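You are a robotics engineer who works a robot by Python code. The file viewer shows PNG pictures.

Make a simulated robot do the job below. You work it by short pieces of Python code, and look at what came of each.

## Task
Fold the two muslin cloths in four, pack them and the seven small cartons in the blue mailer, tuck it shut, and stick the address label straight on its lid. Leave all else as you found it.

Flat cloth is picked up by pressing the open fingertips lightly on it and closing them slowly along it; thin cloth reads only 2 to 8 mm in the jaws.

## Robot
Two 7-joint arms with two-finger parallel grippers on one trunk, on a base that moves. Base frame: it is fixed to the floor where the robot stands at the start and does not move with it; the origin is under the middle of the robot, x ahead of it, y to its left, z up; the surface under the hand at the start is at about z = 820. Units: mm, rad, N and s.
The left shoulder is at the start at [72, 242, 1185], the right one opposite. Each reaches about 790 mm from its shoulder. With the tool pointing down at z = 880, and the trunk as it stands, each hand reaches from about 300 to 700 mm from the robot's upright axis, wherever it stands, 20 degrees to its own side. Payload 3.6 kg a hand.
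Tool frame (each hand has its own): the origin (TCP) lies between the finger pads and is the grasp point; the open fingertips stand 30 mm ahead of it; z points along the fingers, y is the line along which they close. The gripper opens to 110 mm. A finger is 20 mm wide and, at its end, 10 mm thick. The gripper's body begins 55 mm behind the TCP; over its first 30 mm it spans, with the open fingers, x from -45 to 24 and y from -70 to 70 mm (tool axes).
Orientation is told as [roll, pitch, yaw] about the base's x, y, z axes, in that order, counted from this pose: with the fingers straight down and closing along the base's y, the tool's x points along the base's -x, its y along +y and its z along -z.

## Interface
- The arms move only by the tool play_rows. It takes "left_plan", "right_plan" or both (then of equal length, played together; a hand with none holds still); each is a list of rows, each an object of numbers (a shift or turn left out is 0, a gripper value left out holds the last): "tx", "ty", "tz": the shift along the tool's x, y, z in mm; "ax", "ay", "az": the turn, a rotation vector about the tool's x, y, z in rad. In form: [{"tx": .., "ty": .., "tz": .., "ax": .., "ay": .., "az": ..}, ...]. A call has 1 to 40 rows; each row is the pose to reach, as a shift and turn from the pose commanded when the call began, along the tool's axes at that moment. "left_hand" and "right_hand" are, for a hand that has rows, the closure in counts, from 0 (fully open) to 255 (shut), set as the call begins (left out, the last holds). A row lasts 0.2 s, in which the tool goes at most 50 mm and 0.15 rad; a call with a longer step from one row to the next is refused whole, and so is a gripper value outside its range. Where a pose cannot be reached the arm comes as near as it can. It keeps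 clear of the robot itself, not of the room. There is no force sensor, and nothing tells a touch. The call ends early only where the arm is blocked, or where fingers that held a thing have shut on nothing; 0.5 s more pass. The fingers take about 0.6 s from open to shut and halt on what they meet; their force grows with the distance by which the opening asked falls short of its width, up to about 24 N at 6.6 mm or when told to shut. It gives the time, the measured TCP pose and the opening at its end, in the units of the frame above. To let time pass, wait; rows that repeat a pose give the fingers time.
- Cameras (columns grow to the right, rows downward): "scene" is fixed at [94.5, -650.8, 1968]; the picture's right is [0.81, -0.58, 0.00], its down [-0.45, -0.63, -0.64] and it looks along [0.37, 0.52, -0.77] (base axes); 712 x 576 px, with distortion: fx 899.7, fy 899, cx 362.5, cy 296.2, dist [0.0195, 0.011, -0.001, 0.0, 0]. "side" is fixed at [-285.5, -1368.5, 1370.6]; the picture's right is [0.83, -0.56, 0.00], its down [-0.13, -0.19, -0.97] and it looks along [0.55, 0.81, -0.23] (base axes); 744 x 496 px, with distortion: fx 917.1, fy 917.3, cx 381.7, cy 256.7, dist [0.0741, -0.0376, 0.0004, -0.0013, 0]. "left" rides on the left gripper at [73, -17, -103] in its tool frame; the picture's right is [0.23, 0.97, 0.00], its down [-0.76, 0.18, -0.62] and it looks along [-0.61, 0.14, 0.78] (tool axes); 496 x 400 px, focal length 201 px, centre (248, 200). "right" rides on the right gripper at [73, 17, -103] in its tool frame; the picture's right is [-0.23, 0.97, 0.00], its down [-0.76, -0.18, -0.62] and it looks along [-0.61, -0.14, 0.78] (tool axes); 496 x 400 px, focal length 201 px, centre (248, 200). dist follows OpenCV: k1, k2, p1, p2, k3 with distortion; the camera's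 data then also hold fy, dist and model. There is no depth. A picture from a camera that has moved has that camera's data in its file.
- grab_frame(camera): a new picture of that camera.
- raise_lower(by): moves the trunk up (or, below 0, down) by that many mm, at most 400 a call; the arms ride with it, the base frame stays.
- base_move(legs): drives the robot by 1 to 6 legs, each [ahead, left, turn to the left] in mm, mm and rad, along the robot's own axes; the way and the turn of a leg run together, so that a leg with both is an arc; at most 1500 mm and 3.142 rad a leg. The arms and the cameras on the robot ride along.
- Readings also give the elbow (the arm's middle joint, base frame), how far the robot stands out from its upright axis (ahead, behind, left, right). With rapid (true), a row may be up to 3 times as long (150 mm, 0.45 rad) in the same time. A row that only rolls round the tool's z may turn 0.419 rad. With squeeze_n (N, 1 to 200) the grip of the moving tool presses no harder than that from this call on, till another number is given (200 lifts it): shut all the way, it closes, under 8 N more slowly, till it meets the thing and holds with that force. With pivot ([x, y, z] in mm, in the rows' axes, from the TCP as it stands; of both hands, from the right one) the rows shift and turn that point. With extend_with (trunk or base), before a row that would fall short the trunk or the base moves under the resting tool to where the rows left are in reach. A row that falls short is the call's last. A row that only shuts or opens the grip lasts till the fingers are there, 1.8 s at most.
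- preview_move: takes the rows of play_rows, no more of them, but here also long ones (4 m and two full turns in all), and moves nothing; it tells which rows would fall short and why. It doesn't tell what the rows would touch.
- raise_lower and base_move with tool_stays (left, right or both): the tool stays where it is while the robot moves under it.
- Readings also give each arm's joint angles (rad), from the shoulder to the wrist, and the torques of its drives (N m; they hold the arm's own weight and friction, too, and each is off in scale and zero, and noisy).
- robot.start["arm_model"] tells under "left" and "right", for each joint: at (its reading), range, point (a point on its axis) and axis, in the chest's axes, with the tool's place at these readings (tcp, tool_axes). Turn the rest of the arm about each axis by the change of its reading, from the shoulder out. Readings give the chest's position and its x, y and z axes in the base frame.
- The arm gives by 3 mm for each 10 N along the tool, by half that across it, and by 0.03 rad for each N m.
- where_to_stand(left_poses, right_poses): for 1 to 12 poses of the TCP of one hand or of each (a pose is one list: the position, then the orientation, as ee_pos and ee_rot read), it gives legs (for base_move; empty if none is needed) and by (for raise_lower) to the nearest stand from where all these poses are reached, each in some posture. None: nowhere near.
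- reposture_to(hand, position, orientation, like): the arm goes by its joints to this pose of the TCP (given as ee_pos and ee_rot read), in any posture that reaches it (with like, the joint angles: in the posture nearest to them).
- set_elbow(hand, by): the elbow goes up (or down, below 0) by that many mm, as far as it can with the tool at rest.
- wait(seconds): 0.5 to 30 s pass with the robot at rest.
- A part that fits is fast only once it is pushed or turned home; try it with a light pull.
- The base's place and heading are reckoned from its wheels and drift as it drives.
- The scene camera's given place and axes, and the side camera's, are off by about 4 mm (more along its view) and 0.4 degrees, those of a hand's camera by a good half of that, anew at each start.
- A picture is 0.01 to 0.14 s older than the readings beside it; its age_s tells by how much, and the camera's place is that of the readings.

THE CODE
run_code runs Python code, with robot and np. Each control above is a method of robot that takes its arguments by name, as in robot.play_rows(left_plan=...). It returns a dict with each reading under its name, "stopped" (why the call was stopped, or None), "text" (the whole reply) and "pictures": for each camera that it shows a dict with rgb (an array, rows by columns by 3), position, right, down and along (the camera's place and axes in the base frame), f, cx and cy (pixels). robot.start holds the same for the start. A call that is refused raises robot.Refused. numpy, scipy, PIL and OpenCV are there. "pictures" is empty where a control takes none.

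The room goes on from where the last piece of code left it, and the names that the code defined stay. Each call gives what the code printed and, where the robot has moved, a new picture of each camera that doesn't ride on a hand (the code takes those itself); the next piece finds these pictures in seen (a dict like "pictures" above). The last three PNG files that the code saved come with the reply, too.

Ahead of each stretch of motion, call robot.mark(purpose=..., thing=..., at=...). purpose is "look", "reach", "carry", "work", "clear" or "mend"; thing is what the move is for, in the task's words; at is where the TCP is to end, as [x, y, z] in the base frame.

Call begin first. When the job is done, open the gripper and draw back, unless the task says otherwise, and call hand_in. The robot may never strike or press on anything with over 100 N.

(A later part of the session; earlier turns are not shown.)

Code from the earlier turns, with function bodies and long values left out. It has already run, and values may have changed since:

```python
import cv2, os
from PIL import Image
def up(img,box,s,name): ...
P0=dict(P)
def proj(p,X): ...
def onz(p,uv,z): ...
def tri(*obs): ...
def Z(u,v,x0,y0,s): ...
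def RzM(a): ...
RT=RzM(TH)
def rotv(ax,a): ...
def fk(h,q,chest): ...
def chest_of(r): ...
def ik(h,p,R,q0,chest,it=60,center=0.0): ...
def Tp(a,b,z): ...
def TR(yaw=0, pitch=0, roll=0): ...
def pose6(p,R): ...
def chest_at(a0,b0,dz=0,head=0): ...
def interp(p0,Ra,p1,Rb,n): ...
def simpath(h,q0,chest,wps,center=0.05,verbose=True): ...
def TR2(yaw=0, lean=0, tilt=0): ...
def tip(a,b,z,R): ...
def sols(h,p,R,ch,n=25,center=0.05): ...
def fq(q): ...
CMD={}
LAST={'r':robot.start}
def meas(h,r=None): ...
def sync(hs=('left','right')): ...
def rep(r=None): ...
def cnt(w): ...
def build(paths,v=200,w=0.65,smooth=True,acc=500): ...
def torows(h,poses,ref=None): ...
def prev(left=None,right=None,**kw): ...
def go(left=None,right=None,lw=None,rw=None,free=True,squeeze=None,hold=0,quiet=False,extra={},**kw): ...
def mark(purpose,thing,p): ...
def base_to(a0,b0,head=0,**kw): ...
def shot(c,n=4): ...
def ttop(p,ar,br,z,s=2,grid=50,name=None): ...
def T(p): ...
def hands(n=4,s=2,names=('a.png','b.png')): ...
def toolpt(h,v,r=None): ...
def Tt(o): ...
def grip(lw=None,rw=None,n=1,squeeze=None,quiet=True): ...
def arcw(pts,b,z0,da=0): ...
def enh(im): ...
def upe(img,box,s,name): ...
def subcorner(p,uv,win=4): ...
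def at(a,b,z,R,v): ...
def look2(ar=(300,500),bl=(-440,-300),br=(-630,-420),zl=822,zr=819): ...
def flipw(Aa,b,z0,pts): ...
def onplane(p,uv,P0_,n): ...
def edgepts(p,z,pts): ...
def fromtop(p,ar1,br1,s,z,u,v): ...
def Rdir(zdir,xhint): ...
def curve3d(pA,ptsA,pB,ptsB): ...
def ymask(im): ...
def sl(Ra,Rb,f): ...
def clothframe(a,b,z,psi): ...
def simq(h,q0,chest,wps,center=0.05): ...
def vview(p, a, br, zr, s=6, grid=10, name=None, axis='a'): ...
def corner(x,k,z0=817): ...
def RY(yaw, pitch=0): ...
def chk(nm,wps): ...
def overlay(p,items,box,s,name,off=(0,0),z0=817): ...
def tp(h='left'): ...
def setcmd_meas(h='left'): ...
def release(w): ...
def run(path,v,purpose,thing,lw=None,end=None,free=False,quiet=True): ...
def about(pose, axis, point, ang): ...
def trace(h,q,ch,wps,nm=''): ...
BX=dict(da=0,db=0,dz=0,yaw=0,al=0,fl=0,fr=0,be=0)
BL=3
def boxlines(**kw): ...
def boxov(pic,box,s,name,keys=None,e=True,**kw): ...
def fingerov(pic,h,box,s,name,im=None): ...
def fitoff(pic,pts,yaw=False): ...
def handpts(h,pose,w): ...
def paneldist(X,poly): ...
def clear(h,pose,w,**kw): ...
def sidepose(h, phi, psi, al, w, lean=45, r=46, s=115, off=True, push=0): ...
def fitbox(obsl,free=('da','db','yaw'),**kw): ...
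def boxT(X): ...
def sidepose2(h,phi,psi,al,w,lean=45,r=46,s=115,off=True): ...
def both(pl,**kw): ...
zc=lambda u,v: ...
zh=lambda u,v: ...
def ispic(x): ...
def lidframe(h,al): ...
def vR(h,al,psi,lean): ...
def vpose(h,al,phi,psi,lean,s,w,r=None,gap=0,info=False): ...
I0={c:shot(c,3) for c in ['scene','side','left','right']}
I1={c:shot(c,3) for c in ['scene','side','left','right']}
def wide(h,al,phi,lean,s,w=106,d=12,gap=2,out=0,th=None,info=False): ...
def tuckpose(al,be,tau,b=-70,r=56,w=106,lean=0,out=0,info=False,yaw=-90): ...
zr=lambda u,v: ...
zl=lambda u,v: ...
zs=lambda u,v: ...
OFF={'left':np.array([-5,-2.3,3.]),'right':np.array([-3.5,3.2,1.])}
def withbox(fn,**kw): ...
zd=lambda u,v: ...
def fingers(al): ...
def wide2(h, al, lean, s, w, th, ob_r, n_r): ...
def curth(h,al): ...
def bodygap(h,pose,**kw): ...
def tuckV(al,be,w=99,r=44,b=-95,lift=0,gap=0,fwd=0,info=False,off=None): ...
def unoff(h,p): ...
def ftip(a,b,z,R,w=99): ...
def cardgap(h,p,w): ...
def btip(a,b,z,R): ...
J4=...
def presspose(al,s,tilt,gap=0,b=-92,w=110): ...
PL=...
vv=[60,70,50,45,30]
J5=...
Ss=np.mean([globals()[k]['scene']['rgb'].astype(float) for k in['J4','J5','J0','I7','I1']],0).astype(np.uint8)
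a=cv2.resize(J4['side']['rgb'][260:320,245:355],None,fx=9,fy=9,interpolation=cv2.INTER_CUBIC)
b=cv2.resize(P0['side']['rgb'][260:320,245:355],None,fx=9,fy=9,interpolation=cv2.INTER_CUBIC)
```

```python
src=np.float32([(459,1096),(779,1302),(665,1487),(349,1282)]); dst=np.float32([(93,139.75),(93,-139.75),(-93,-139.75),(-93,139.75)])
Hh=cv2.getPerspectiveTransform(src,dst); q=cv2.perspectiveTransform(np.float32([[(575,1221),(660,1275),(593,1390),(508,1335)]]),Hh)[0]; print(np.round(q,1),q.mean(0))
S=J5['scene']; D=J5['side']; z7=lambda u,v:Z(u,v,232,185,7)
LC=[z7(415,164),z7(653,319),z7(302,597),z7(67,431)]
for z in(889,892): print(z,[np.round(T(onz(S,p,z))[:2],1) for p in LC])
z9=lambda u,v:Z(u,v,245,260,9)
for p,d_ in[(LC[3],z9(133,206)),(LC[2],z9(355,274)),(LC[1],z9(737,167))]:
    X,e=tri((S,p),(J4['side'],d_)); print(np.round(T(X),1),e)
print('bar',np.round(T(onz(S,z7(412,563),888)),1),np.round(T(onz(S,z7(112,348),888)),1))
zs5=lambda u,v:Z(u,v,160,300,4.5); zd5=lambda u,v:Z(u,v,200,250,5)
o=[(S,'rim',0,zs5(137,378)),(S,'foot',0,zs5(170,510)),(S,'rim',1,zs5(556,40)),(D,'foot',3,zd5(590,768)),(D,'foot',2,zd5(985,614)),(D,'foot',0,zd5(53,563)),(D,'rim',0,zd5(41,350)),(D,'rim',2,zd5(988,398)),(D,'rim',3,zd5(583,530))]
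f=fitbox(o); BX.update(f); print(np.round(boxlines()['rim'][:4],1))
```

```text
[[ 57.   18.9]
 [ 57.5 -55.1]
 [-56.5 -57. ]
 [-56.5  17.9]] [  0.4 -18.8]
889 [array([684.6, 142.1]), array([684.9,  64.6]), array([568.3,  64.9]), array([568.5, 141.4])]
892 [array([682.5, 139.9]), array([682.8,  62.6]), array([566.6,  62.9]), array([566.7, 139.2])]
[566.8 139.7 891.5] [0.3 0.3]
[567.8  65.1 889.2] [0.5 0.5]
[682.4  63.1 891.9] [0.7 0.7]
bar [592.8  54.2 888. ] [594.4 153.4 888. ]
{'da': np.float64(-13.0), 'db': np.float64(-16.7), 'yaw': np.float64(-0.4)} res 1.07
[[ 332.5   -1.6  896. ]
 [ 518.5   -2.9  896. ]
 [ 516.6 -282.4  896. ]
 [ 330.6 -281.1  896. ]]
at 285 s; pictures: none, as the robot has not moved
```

```python
def RL(psi,tau,yaw=0):
    Rf=np.c_[[0,1,0],[0,0,1],[1,0,0]].astype(float)   # x=+b, y=up, z=+a
    return RT@RzM(np.radians(yaw))@rotv([0,1,0],np.radians(tau))@RzM(-np.radians(psi))@Rf
def lab_path(psi):
    return [tip(420,-10,960,sl(CMD['left'][1],RL(psi,7),.5)),tip(530,101+40*np.tan(np.radians(psi)),897,RL(psi,7)),tip(586,101,891.5,RL(psi,7)),tip(560,101,935,RL(psi,15)),tip(400,-100,950,RL(psi,15)),tip(386,-161,911,RL(psi,10)),tip(345,-140,915,RL(psi,10))]
q0=LAST['r']['left_joint angles']
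for psi in(0,20,35):
  for a0,b0,dz in[(-20,-127,0),(-80,-127,0),(-140,-127,0),(-80,-127,-100),(-140,-127,-100),(-80,-200,0),(-140,-200,-100)]:
    ch=chest_at(a0,b0,dz); q=np.array(q0); worst=0; mm=9; out=[]
    for i,wp in enumerate(lab_path(psi)):
        q,w_,m_,pts=simq('left',q,ch,[wp]); worst=max(worst,w_); mm=min(mm,m_)
        if i in(2,5): out.append('q4 %.2f q6 %.2f elbow %s wrist-axis %d'%(q[3],q[5],np.round(T(pts[3])),np.hypot(*(T(pts[5])[:2]-[a0,b0]))))
    print(psi,(a0,b0,dz),'e%.0f m%.2f'%(worst,mm),' | '.join(out))
```

```text
0 (-20, -127, 0) e0 m0.07 q4 1.83 q6 -1.33 elbow [ 237.  327. 1045.] wrist-axis 449 | q4 1.97 q6 -1.95 elbow [152. 121. 888.] wrist-axis 192
0 (-80, -127, 0) e0 m0.27 q4 1.60 q6 -1.13 elbow [ 197.  302. 1038.] wrist-axis 502 | q4 1.87 q6 -1.89 elbow [139. 124. 908.] wrist-axis 251
0 (-140, -127, 0) e0 m0.47 q4 1.32 q6 -0.92 elbow [ 160.  268. 1031.] wrist-axis 556 | q4 1.73 q6 -1.77 elbow [115. 122. 930.] wrist-axis 311
0 (-80, -127, -100) e0 m0.21 q4 1.84 q6 -1.20 elbow [202. 328. 987.] wrist-axis 502 | q4 2.08 q6 -2.20 elbow [184. 105. 837.] wrist-axis 251
0 (-140, -127, -100) e0 m0.38 q4 1.57 q6 -1.00 elbow [164. 298. 978.] wrist-axis 556 | q4 1.94 q6 -2.07 elbow [163. 118. 872.] wrist-axis 311
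0 (-80, -200, 0) e0 m0.19 q4 1.58 q6 -0.92 elbow [ 163.  264. 1042.] wrist-axis 539 | q4 2.07 q6 -1.83 elbow [127. 123. 913.] wrist-axis 252
0 (-140, -200, -100) e0 m0.21 q4 1.55 q6 -0.79 elbow [132. 259. 975.] wrist-axis 590 | q4 2.14 q6 -2.02 elbow [153. 118. 875.] wrist-axis 311
20 (-20, -127, 0) e0 m0.03 q4 1.76 q6 -0.65 elbow [ 192.  357. 1042.] wrist-axis 502 | q4 2.15 q6 -1.53 elbow [176. 201. 910.] wrist-axis 206
20 (-80, -127, 0) e0 m0.23 q4 1.52 q6 -0.40 elbow [ 151.  324. 1012.] wrist-axis 551 | q4 2.04 q6 -1.42 elbow [152. 202. 929.] wrist-axis 265
20 (-140, -127, 0) e0 m0.42 q4 1.22 q6 -0.03 elbow [110. 262. 971.] wrist-axis 602 | q4 1.89 q6 -1.29 elbow [122. 197. 948.] wrist-axis 325
20 (-80, -127, -100) e0 m0.08 q4 1.76 q6 -0.47 elbow [157. 353. 963.] wrist-axis 551 | q4 2.26 q6 -1.76 elbow [210. 192. 872.] wrist-axis 265
20 (-140, -127, -100) e0 m0.24 q4 1.48 q6 -0.29 elbow [129. 316. 946.] wrist-axis 602 | q4 2.10 q6 -1.54 elbow [163. 197. 889.] wrist-axis 325
20 (-80, -200, 0) e0 m0.15 q4 1.44 q6 -0.17 elbow [ 119.  264. 1003.] wrist-axis 594 | q4 2.18 q6 -1.34 elbow [138. 200. 956.] wrist-axis 286
20 (-140, -200, -100) e0 m0.10 q4 1.40 q6 -0.08 elbow [108. 267. 954.] wrist-axis 642 | q4 2.25 q6 -1.40 elbow [134. 196. 900.] wrist-axis 342
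35 (-20, -127, 0) e37 m0.02 q4 1.60 q6 0.40 elbow [126. 292. 937.] wrist-axis 554 | q4 2.20 q6 0.65 elbow [-73.  25. 914.] wrist-axis 246
35 (-80, -127, 0) e0 m0.24 q4 1.34 q6 0.30 elbow [137. 306. 982.] wrist-axis 602 | q4 2.07 q6 -0.92 elbow [136. 245. 938.] wrist-axis 302
35 (-140, -127, 0) e0 m0.42 q4 0.98 q6 0.45 elbow [ 144.  280. 1022.] wrist-axis 651 | q4 1.90 q6 -0.65 elbow [ 60. 212. 916.] wrist-axis 360
35 (-80, -127, -100) e0 m0.06 q4 1.59 q6 0.07 elbow [153. 356. 963.] wrist-axis 602 | q4 2.30 q6 -1.22 elbow [185. 246. 875.] wrist-axis 302
35 (-140, -127, -100) e0 m0.22 q4 1.28 q6 0.28 elbow [ 150.  326. 1002.] wrist-axis 651 | q4 2.12 q6 -1.00 elbow [121. 229. 862.] wrist-axis 360
35 (-80, -200, 0) e0 m0.21 q4 1.20 q6 0.51 elbow [ 139.  263. 1017.] wrist-axis 647 | q4 2.16 q6 -0.61 elbow [ 57. 212. 929.] wrist-axis 332
35 (-140, -200, -100) e0 m0.13 q4 1.14 q6 -0.91 elbow [123. 183. 880.] wrist-axis 694 | q4 2.22 q6 -0.93 elbow [ 10. 110. 789.] wrist-axis 385
at 285 s; pictures: none, as the robot has not moved
```

```python
cL=CMD['left']; cR=CMD['right']; Rp=RL(0,7); Rw=TR2(0,12,0)
PL=[tip(346,-110,922,cL[1]),tip(368,-70,965,sl(cL[1],Rp,.15)),tip(415,10,975,sl(cL[1],Rp,.42))]
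PL2=[tip(480,88,935,sl(cL[1],Rp,.8)),tip(520,101,902,Rp),tip(548,101,895,Rp)]
PR=[tip(594,-116,888,cR[1]),tip(592,-165,945,sl(cR[1],Rw,.2)),tip(575,-225,968,sl(cR[1],Rw,.55))]
PR2=[tip(565,-255,970,sl(cR[1],Rw,.85)),tip(561,-266,968,Rw),tip(560,-270,966,Rw)]
ok=prev(left=PL+PL2+[tip(586,101,891.5,Rp)],right=PR+PR2+[PR2[-1]],v=150)
Bb=build({'left':PL,'right':PR},v=80,w=.3)
print([ (cardgap('right',br,110),min(list(clear('right',unoff('right',br),110,al=90,fl=90,fr=90,be=90).values())+[12])) for br in Bb['right']])
if ok:
    mark('clear','the mailer',PL[-1][0])
    go(left=PL,right=PR,v=[90,170,190],free=False)
    K0={c_:shot(c_,3) for c_ in ['scene','side','left','right']}
    upe(K0['scene']['rgb'],(160,280,460,540),3.6,'s1.png')
    upe(K0['side']['rgb'],(200,250,420,410),5,'s3.png')
```

```text
rows 18 | every row is in reach
[(42, 8.8), (47, 12), (53, 12), (61, 12), (67, 12), (74, 12), (79, 12), (83, 12), (87, 12), (91, 12), (96, 12), (101, 12), (106, 12), (111, 12), (116, 12), (121, 12), (125, 12)]
t 288.0 stopped: None
left  tcp [398.4   9.8 999.3] tip [415.6   9.8 974.7] w 110.0 q  1.67  0.71 -1.66  2.42  1.50 -1.96  0.78 elbow [ 300.9  298.8 1174. ] dev [ 0.6 -0.2 -0.3] [-0.  0. -0.]
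right tcp [ 577.1 -236.   995.7] tip [ 574.3 -224.5  968.1] w 109.8 q  1.86  0.36 -1.95  1.03 -1.31  1.47 -2.36 elbow [ 346.5 -450.5 1221. ] dev [-0.7  0.5  0.1] [0.1 0.  0. ]
at 288 s; pictures: scene, side, s1.png, s3.png
```

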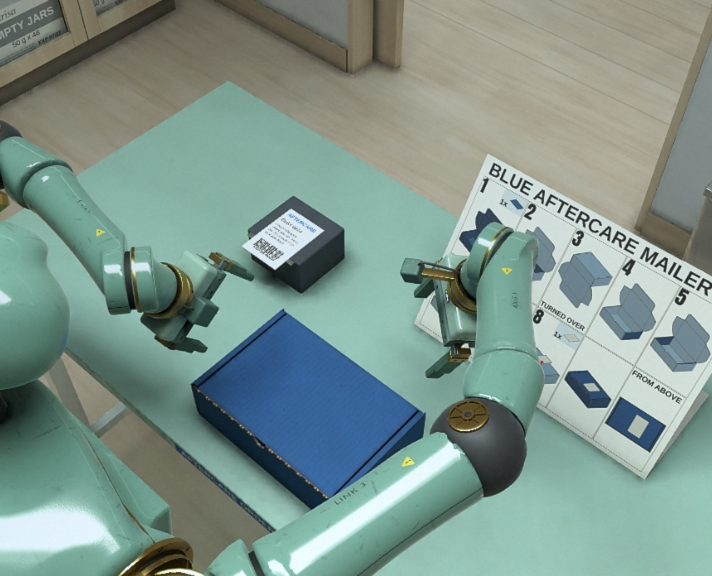

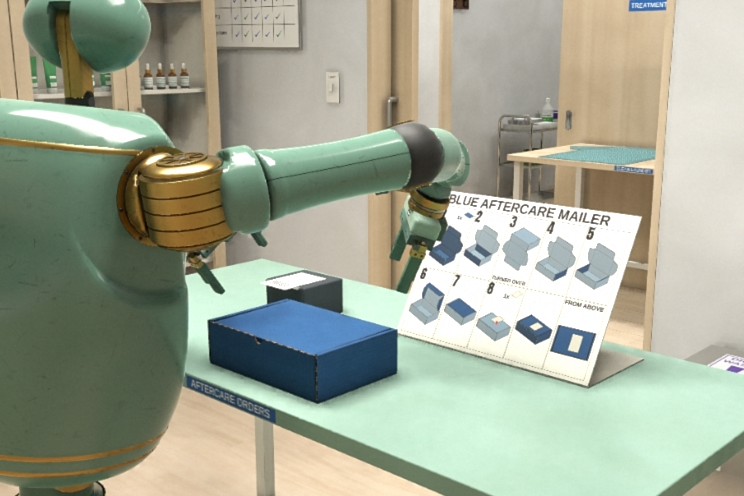

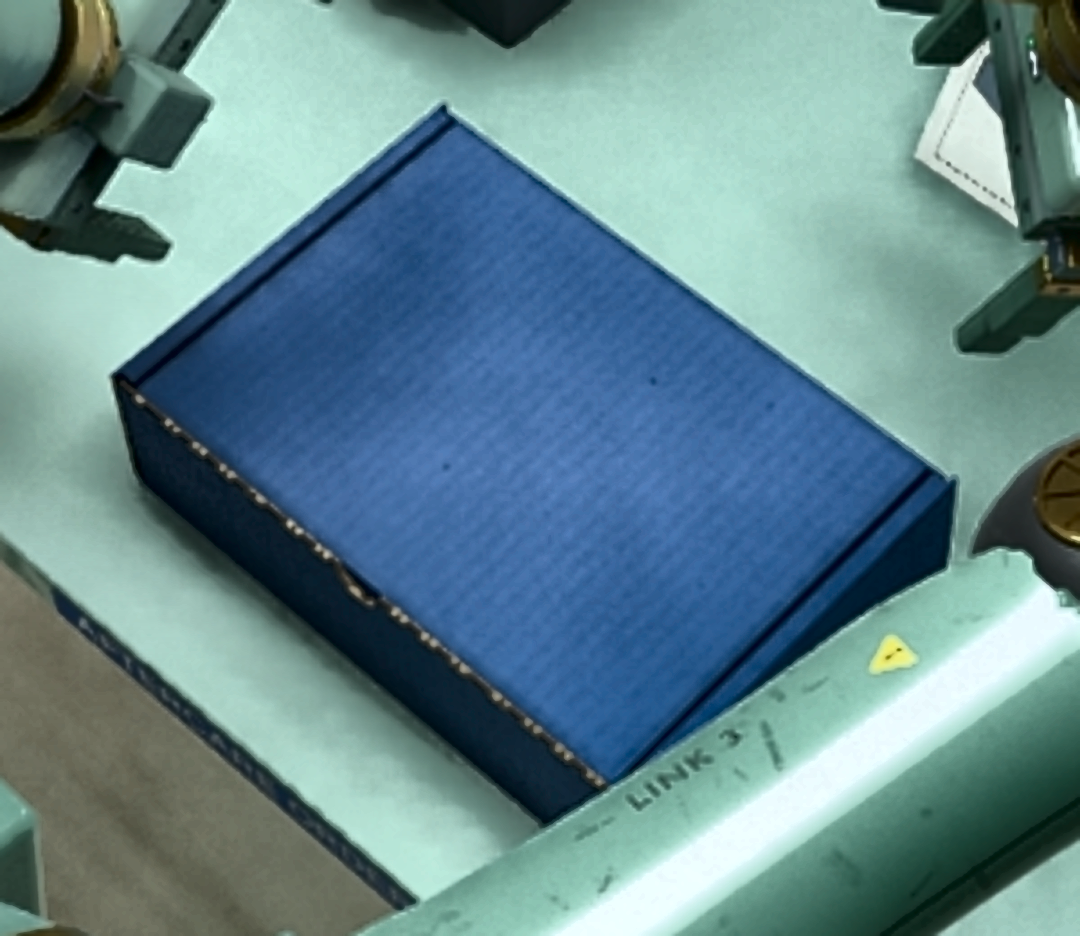

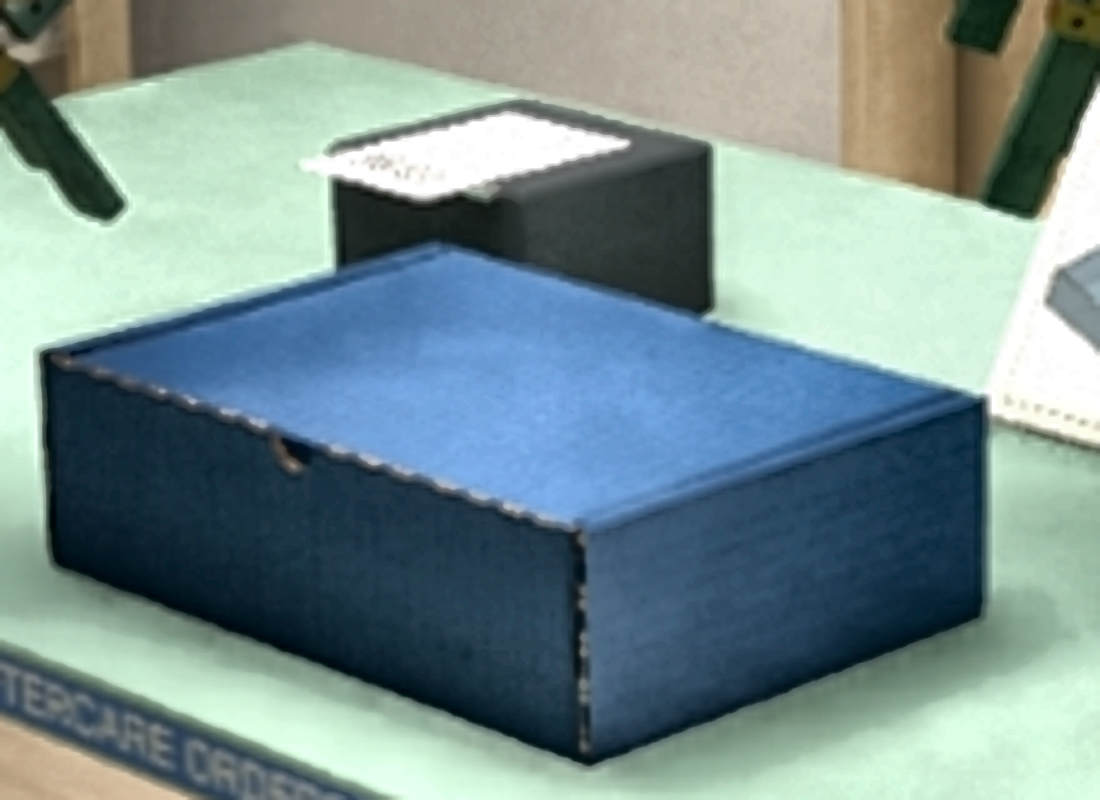

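```python
PL2=[tip(478,86,940,sl(cL[1],Rp,.78)),tip(518,100,907,Rp),tip(546,100,899,Rp)]
if prev(left=PL2,right=PR2,v=[190,150,80]):
    mark('reach','the address label',tip(585,100,895,Rp)[0])
    go(left=PL2,right=PR2,v=[190,150,80],lw=26,rw=40,free=False)
    K1={c_:shot(c_,3) for c_ in ['scene','side','left','right']}
    up(K1['scene']['rgb'],(170,170,370,320),5,'s1.png')
    up(K1['left']['rgb'],(0,0,496,400),2.2,'s2.png')
    up(K1['side']['rgb'],(200,240,360,330),6.5,'s3.png')
```

```text
rows 10 | every row is in reach
t 290.7 stopped: None
left  tcp [516.2 100.4 902.2] tip [546.  100.4 898.6] w 45.1 q  1.23  0.85 -1.91  1.95 -0.19 -1.53  0.92 elbow [ 241.4  333.4 1074.9] dev [ 0.   0.4 -0.5] [-0.3 -0.  -0. ]
right tcp [ 560.2 -276.2  995.5] tip [ 560.2 -270.   966.2] w 44.7 q  1.95  0.47 -2.01  1.29 -1.50  1.40 -2.86 elbow [ 331.8 -483.1 1245.1] dev [0.2 0.  0.2] [-0.  -0.   0.1]
at 291 s; pictures: scene, side, s1.png, s2.png, s3.png
```

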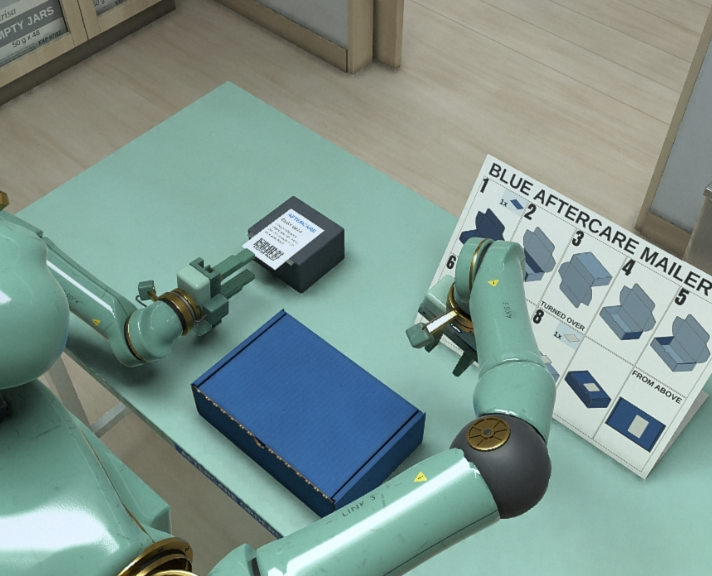

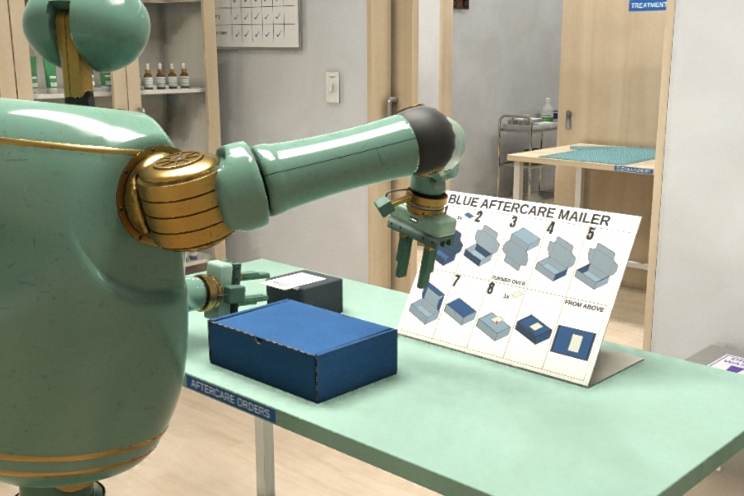

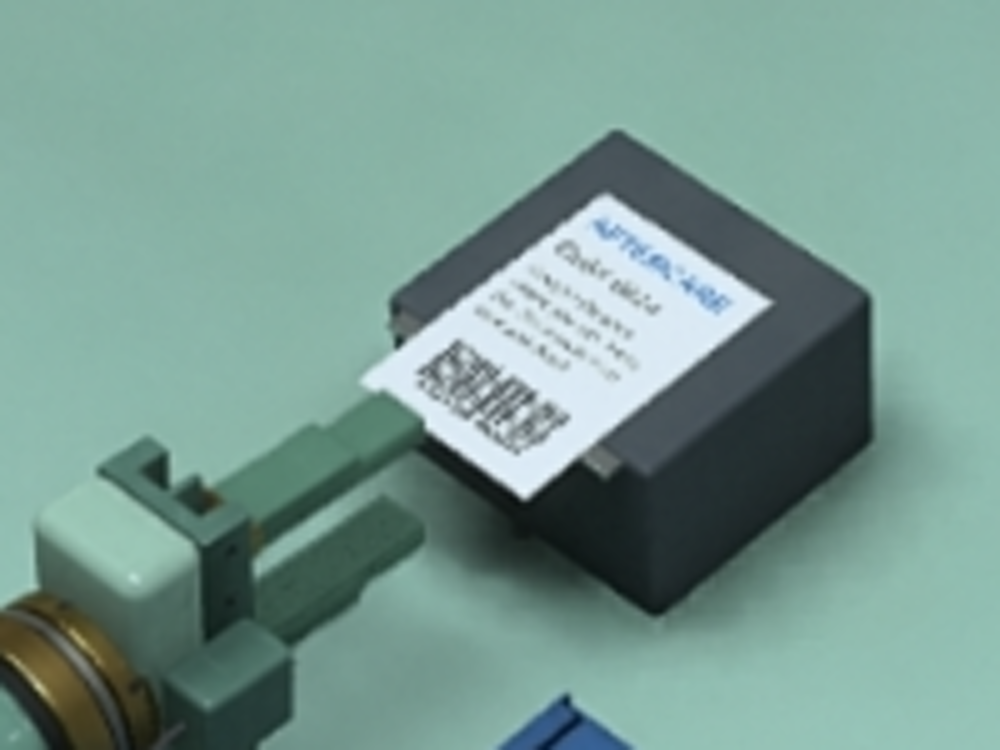

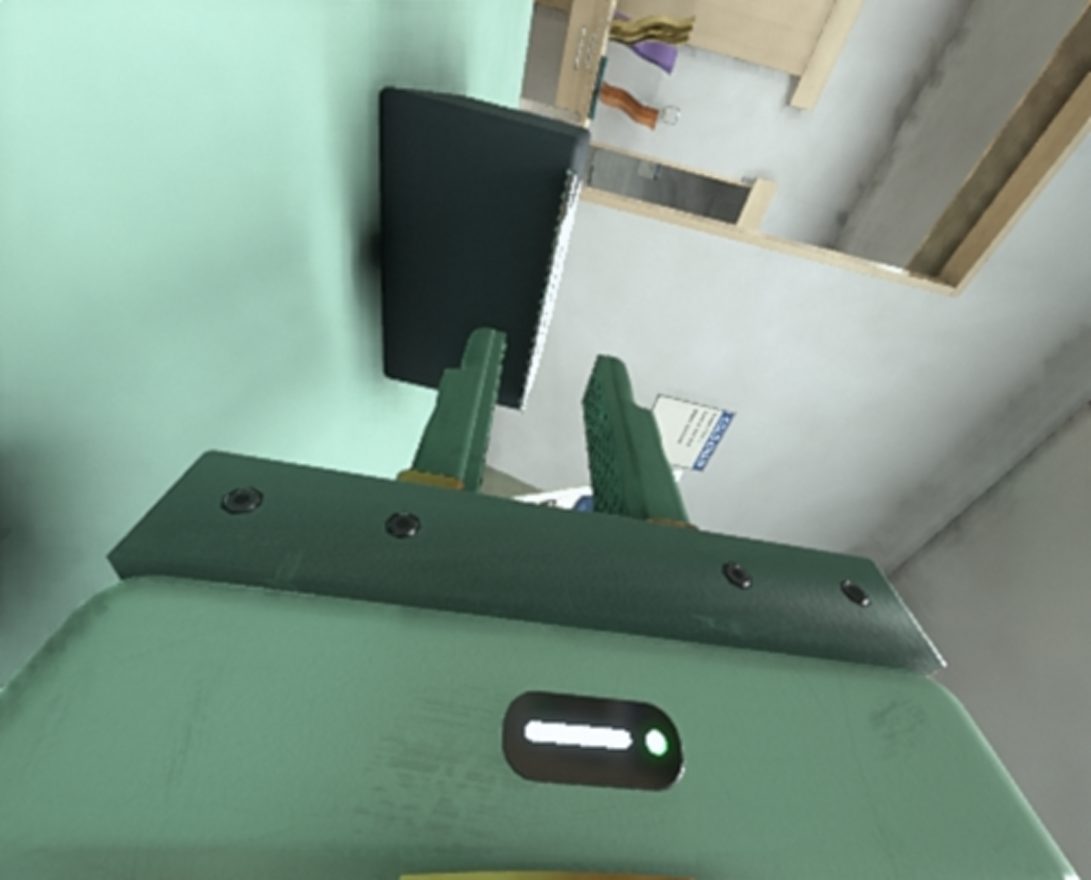

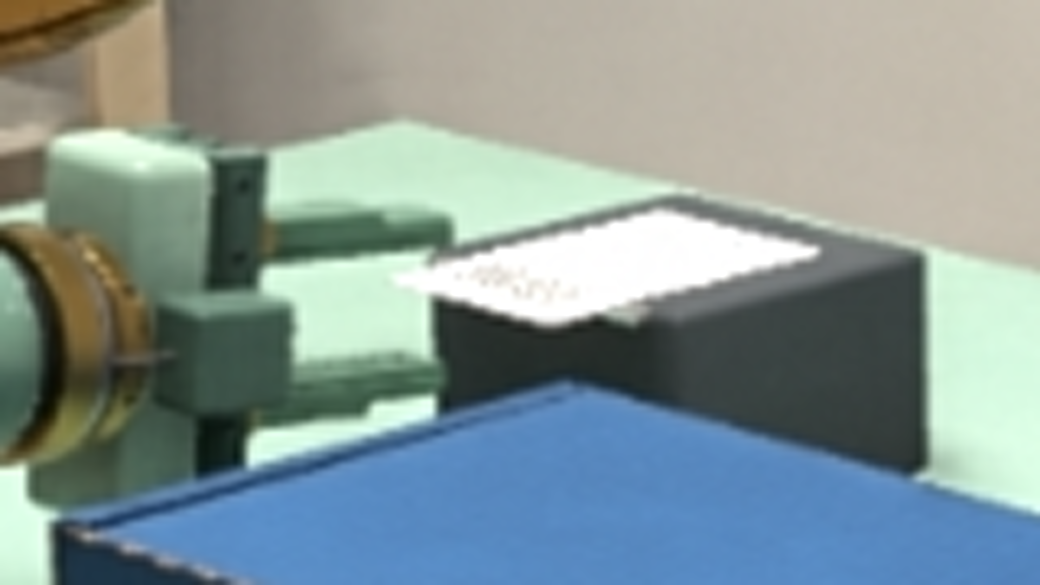

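```python
r=robot.grab_frame(camera='left'); print({k:r[k] for k in r if 'width' in k or k=='clock'})
Lc=K1['left']; S=K1['scene']; D=K1['side']
print('cam',T(np.array(Lc['position'])))
im=up(Lc['rgb'],(200,45,310,205),6,'s1.png').copy()
LAB=np.array([(566.7,139.5,891.5),(566.7,63,891.5),(682.6,62.8,891.5),(682.6,139.9,891.5)])
def polyov(im,pic,X,box,s,col=(255,0,0)):
    uv=proj(pic,np.array(X)@RT.T); q=((uv-[box[0],box[1]]+.5)*s-.5)
    for a_,b_ in zip(q,np.roll(q,-1,0)): cv2.line(im,tuple(int(round(v)) for v in a_),tuple(int(round(v)) for v in b_),col,1,cv2.LINE_AA)
    return im
polyov(im,Lc,LAB,(200,45),6)
if 'left_gripper_width' in r: LAST['r']={**LAST['r'],'left_gripper_width':r['left_gripper_width'],'right_gripper_width':r['right_gripper_width']}
fingerov(Lc,'left',(200,45,310,205),6,'s1.png',im)
im=up(S['rgb'],(200,220,300,310),9,'s2.png').copy(); polyov(im,S,LAB,(200,220),9); fingerov(S,'left',(200,220,300,310),9,'s2.png',im)
im=up(D['rgb'],(225,255,325,320),10,'s3.png').copy(); polyov(im,D,LAB,(225,255),10); fingerov(D,'left',(225,255,325,320),10,'s3.png',im)
```

```text
{}
cam [412.3 173.6 898.4]
at 291 s; pictures: s1.png, s2.png, s3.png
```

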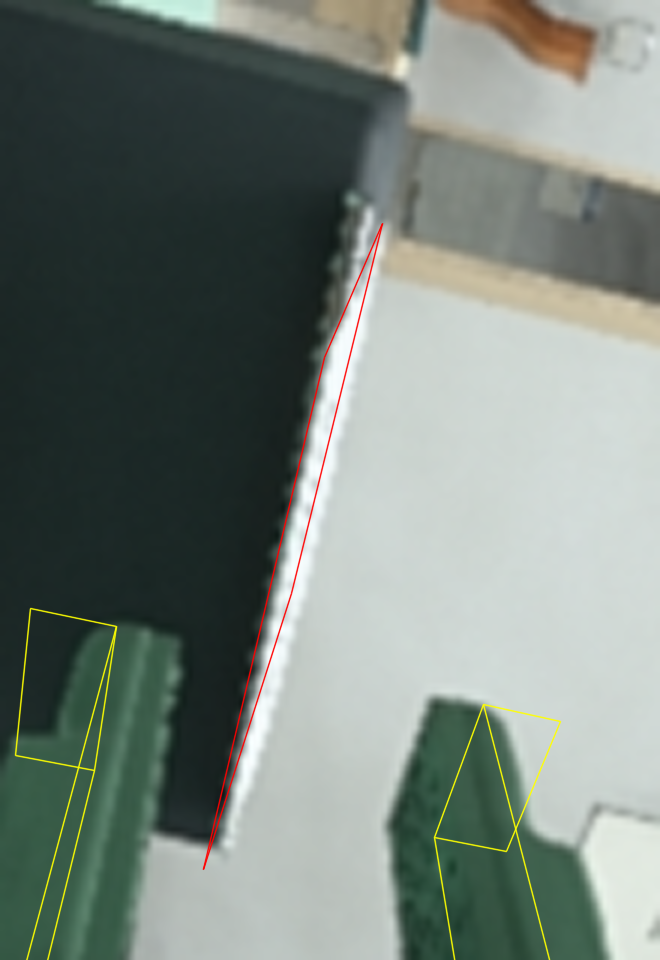

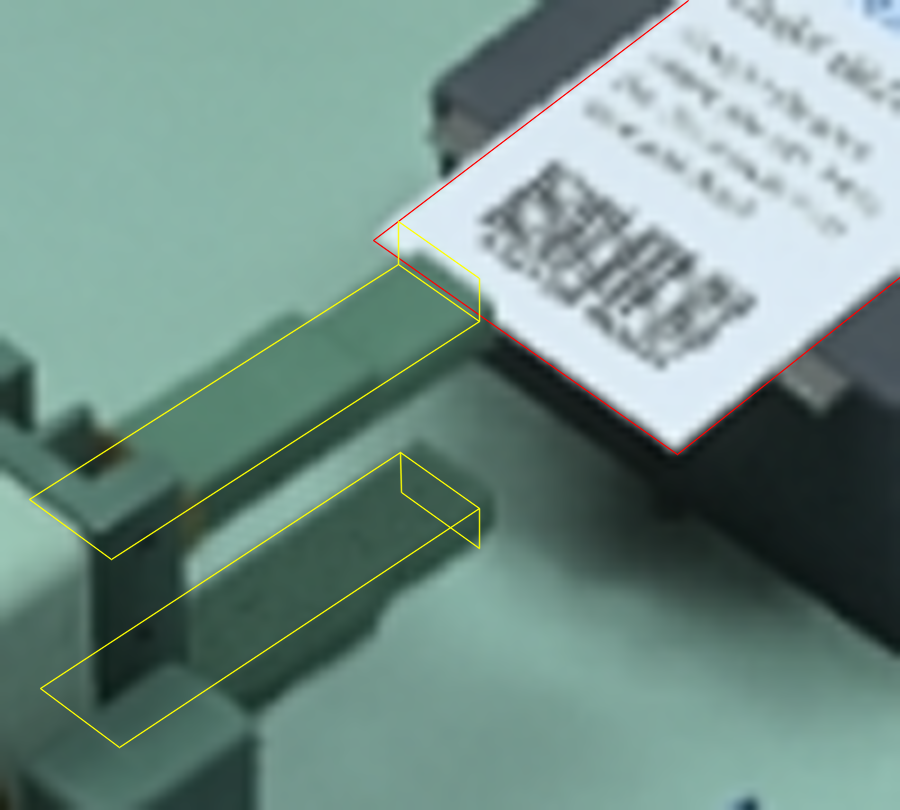

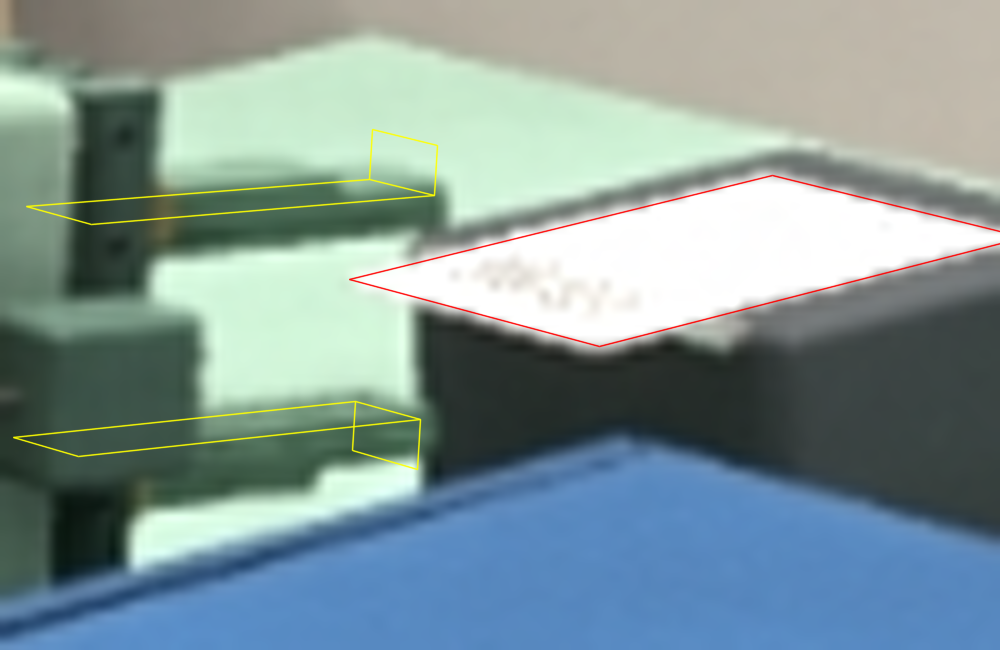

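```python
Rp=RL(0,4)
PL=[tip(563,103.5,894,Rp),tip(585,104,892.9,Rp)]
if prev(left=PL,v=[80,45]):
    mark('reach','the address label',PL[-1][0])
    go(left=PL,v=[80,45],lw=22,squeeze=200,free=False)
    grip(lw=0)
    rep()
    K2={c_:shot(c_,3) for c_ in ['scene','side','left']}
    up(K2['scene']['rgb'],(190,180,360,310),6,'s1.png')
    up(K2['left']['rgb'],(150,0,350,260),4,'s2.png')
    up(K2['side']['rgb'],(200,240,360,330),6.5,'s3.png')
```

```text
rows 4 | every row is in reach
t 292.4 stopped: None
left  tcp [555.6 104.1 894.4] tip [585.5 104.1 892.2] w 22.0 q  1.23  0.78 -1.89  1.77 -0.26 -1.44  0.96 elbow [ 255.   317.9 1070. ] dev [ 0.5  0.1 -0.6] [ 0.2  0.1 -0. ]
right tcp [ 559.9 -275.3  995.6] tip [ 559.9 -269.1  966.3] w 39.6 q  1.95  0.47 -2.01  1.29 -1.50  1.40 -2.86 elbow [ 331.8 -483.1 1245.1] dev [-0.1  0.9  0.3] [-0. -0.  0.]
t 292.9 w 0.0 39.6 None
t 292.9 stopped: None
left  tcp [555.5 103.7 896.9] tip [585.4 103.7 894.9] w 0.0 q  1.23  0.78 -1.89  1.77 -0.26 -1.44  0.97 elbow [ 255.1  317.9 1069.1] dev [ 0.4 -0.3  1.9] [-0.4 -0.2  0.1]
right tcp [ 559.5 -275.2  995.7] tip [ 559.5 -269.   966.4] w 39.6 q  1.95  0.47 -2.01  1.29 -1.50  1.40 -2.86 elbow [ 331.8 -483.1 1245.1] dev [-0.5  1.   0.4] [-0. -0.  0.]
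at 293 s; pictures: scene, side, s1.png, s2.png, s3.png
```

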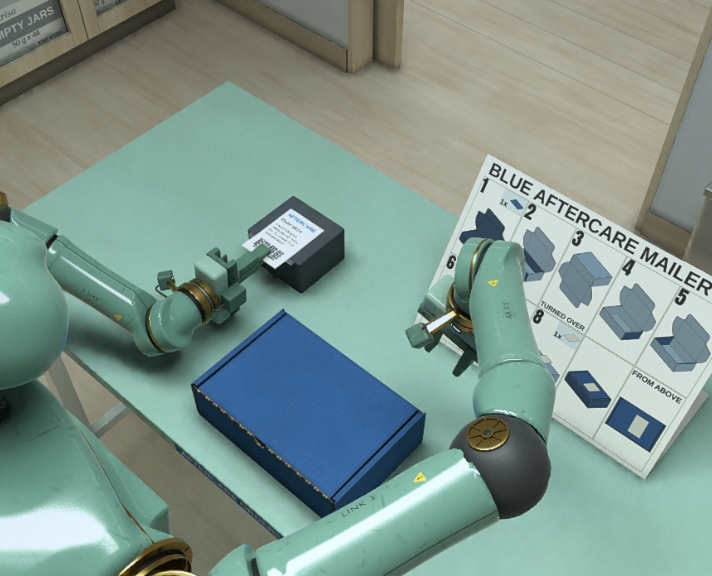

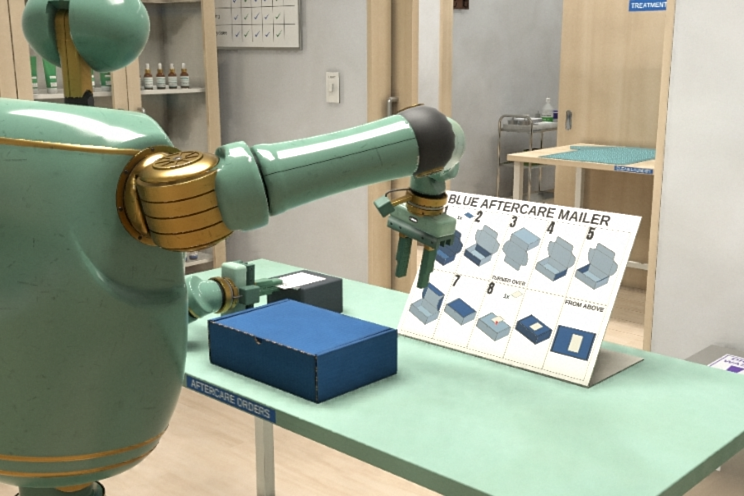

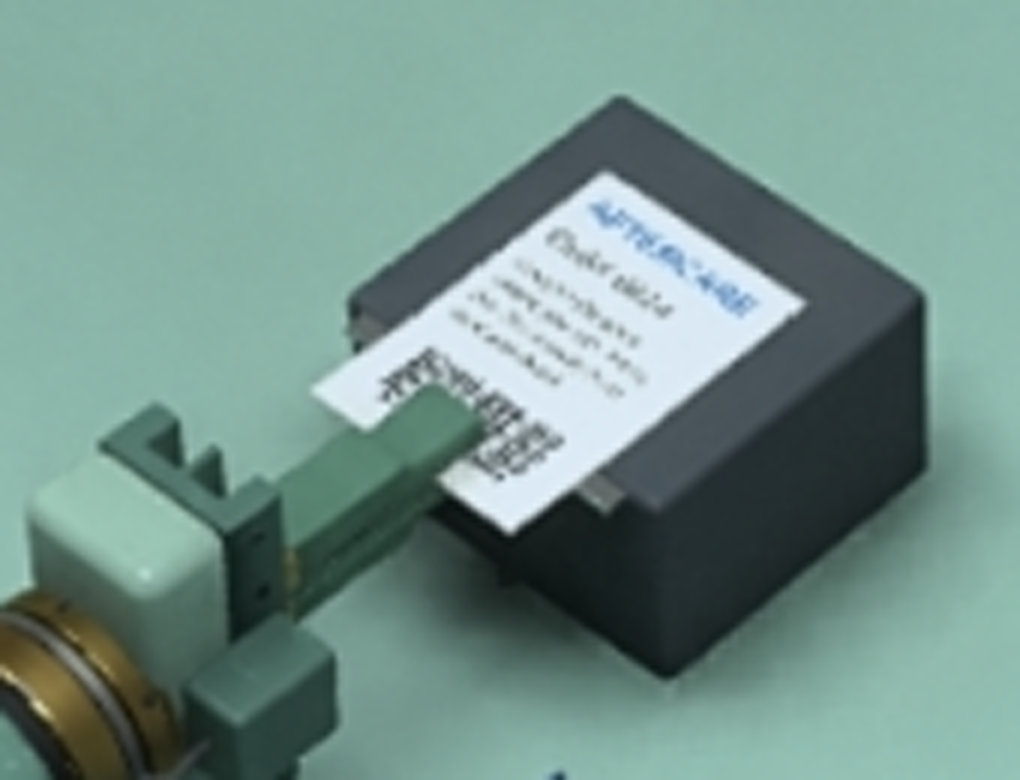

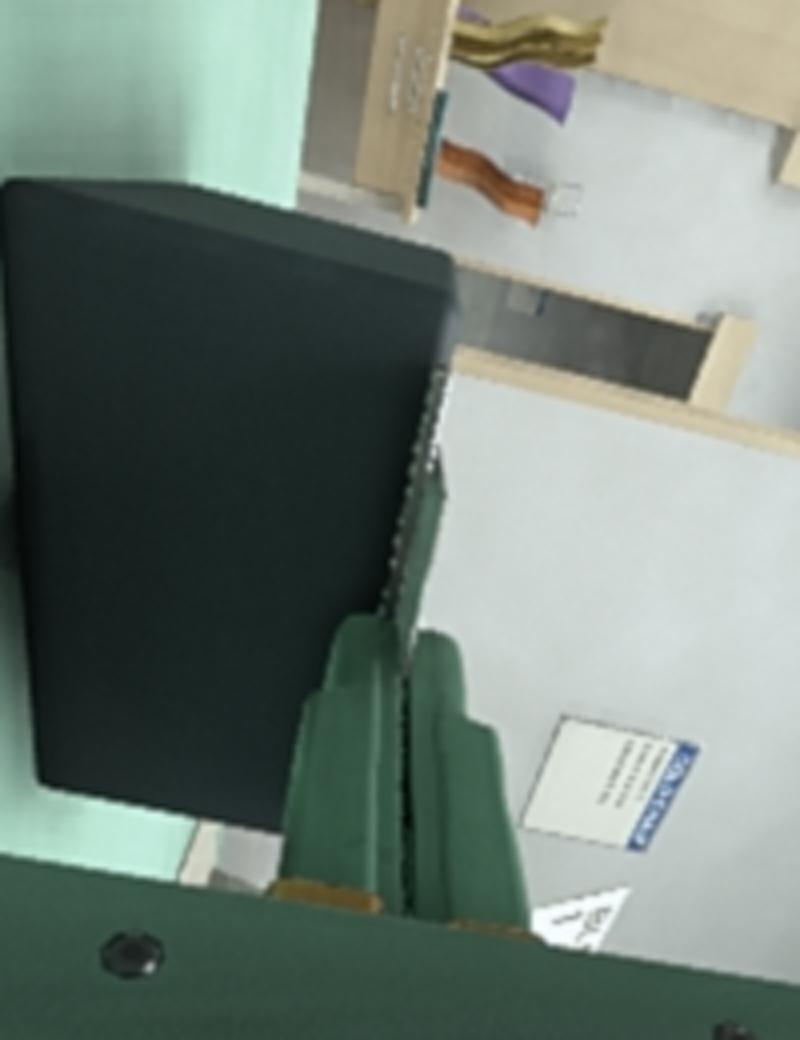

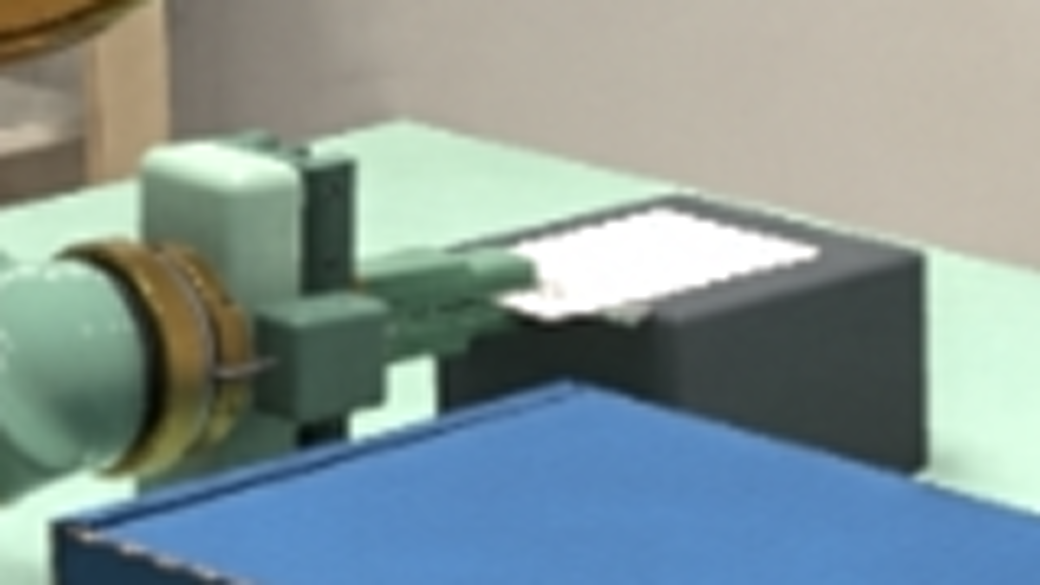

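```python
PL=[tip(585,104,900,RL(0,5)),tip(585,104,908,RL(0,7))]
if prev(left=PL,v=25):
    mark('carry','the address label',PL[-1][0])
    go(left=PL,v=25,free=False)
    K3={c_:shot(c_,3) for c_ in ['scene','side','left']}
    up(K3['scene']['rgb'],(190,180,360,310),6,'s1.png')
    up(K3['left']['rgb'],(150,0,350,260),4,'s2.png')
    up(K3['side']['rgb'],(200,240,360,330),6.5,'s3.png')
```

```text
rows 4 | every row is in reach
t 294.2 stopped: None
left  tcp [555.6 103.7 911.5] tip [585.3 103.7 907.7] w 0.0 q  1.30  0.81 -1.91  1.85 -0.15 -1.42  0.89 elbow [ 256.8  325.7 1087.1] dev [ 0.3 -0.3 -0.2] [ 0.1  0.3 -0. ]
right tcp [ 559.9 -275.3  995.5] tip [ 559.9 -269.1  966.2] w 39.6 q  1.95  0.47 -2.01  1.29 -1.50  1.40 -2.86 elbow [ 331.8 -483.1 1245.1] dev [-0.1  0.9  0.2] [-0. -0.  0.]
at 294 s; pictures: scene, side, s1.png, s2.png, s3.png
```

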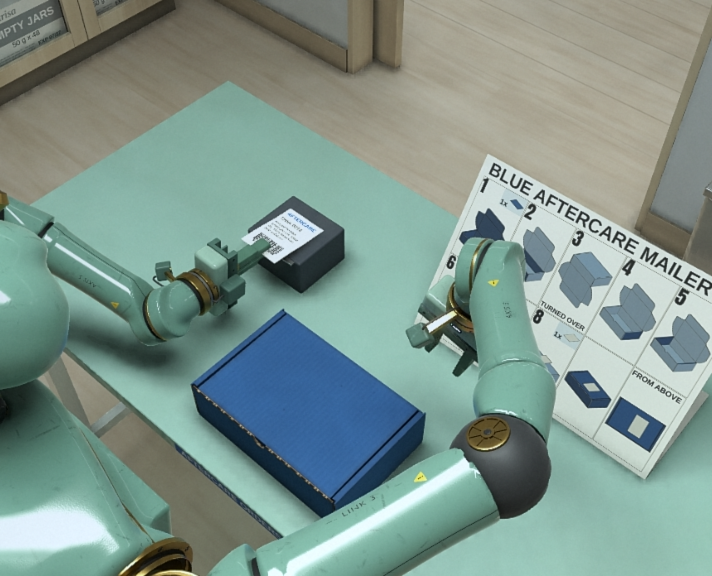

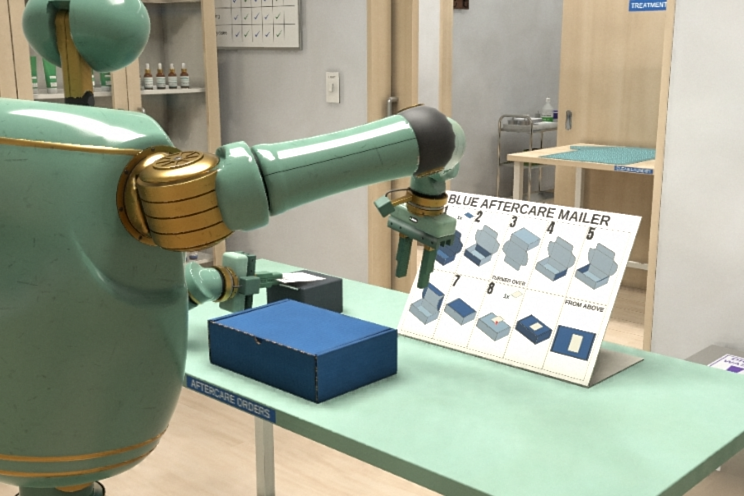

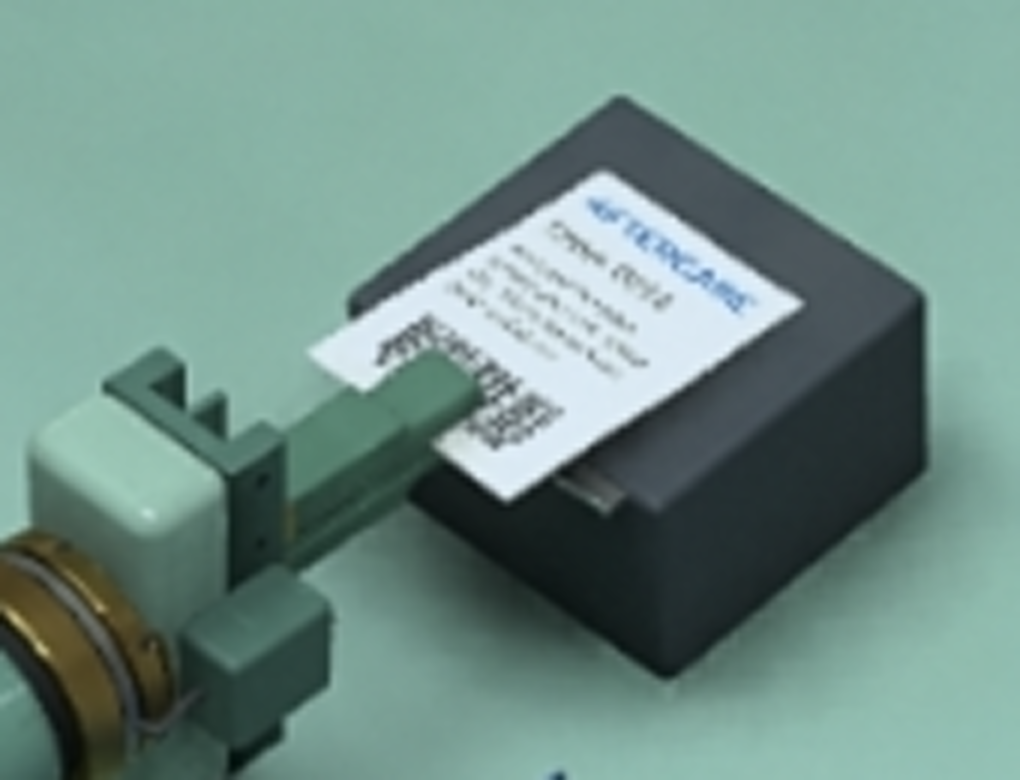

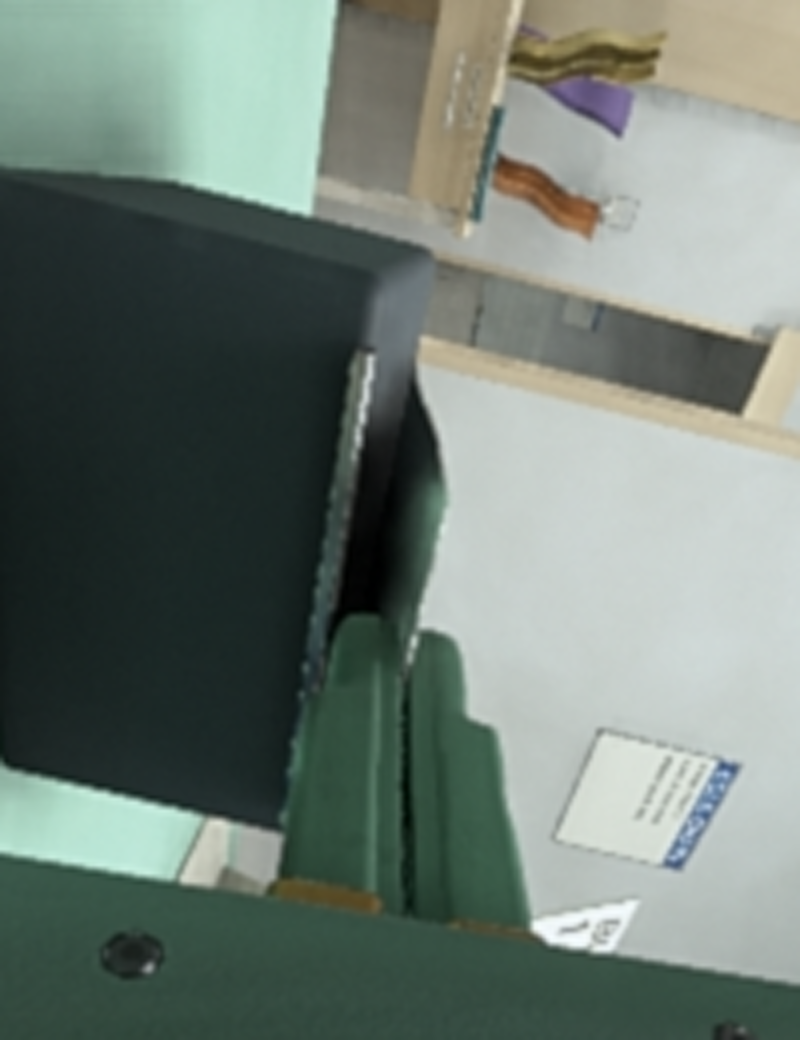

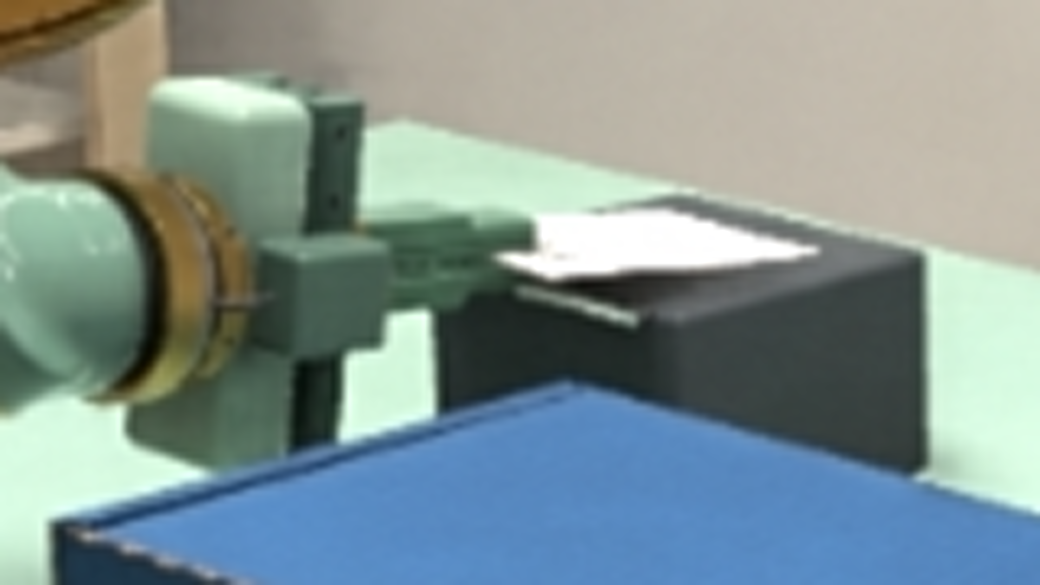

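```python
PL=[tip(589,104,925,RL(0,13)),tip(587,104,945,RL(0,13)),tip(572,104,968,RL(0,10))]
if prev(left=PL,v=[40,45,60]):
    mark('carry','the address label',PL[-1][0])
    go(left=PL,v=[40,45,60],free=False)
    K4={c_:shot(c_,3) for c_ in ['scene','side','left']}
    up(K4['scene']['rgb'],(190,160,360,300),6,'s1.png')
    up(K4['left']['rgb'],(100,0,350,260),4,'s2.png')
    up(K4['side']['rgb'],(200,220,360,320),6.5,'s3.png')
```

```text
rows 8 | every row is in reach
t 296.1 stopped: None
left  tcp [542.5 103.7 973.1] tip [572.1 103.6 967.8] w 0.0 q  1.44  0.92 -1.88  2.07  0.04 -1.44  0.74 elbow [ 247.6  348.1 1121.1] dev [ 0.1 -0.3 -0.1] [-0.2  0.1 -0.2]
right tcp [ 559.9 -275.3  995.3] tip [ 559.9 -269.1  966. ] w 39.6 q  1.95  0.47 -2.01  1.29 -1.50  1.40 -2.86 elbow [ 333.  -483.3 1244.2] dev [-0.1  0.9 -0. ] [-0. -0.  0.]
at 296 s; pictures: scene, side, s1.png, s2.png, s3.png
```

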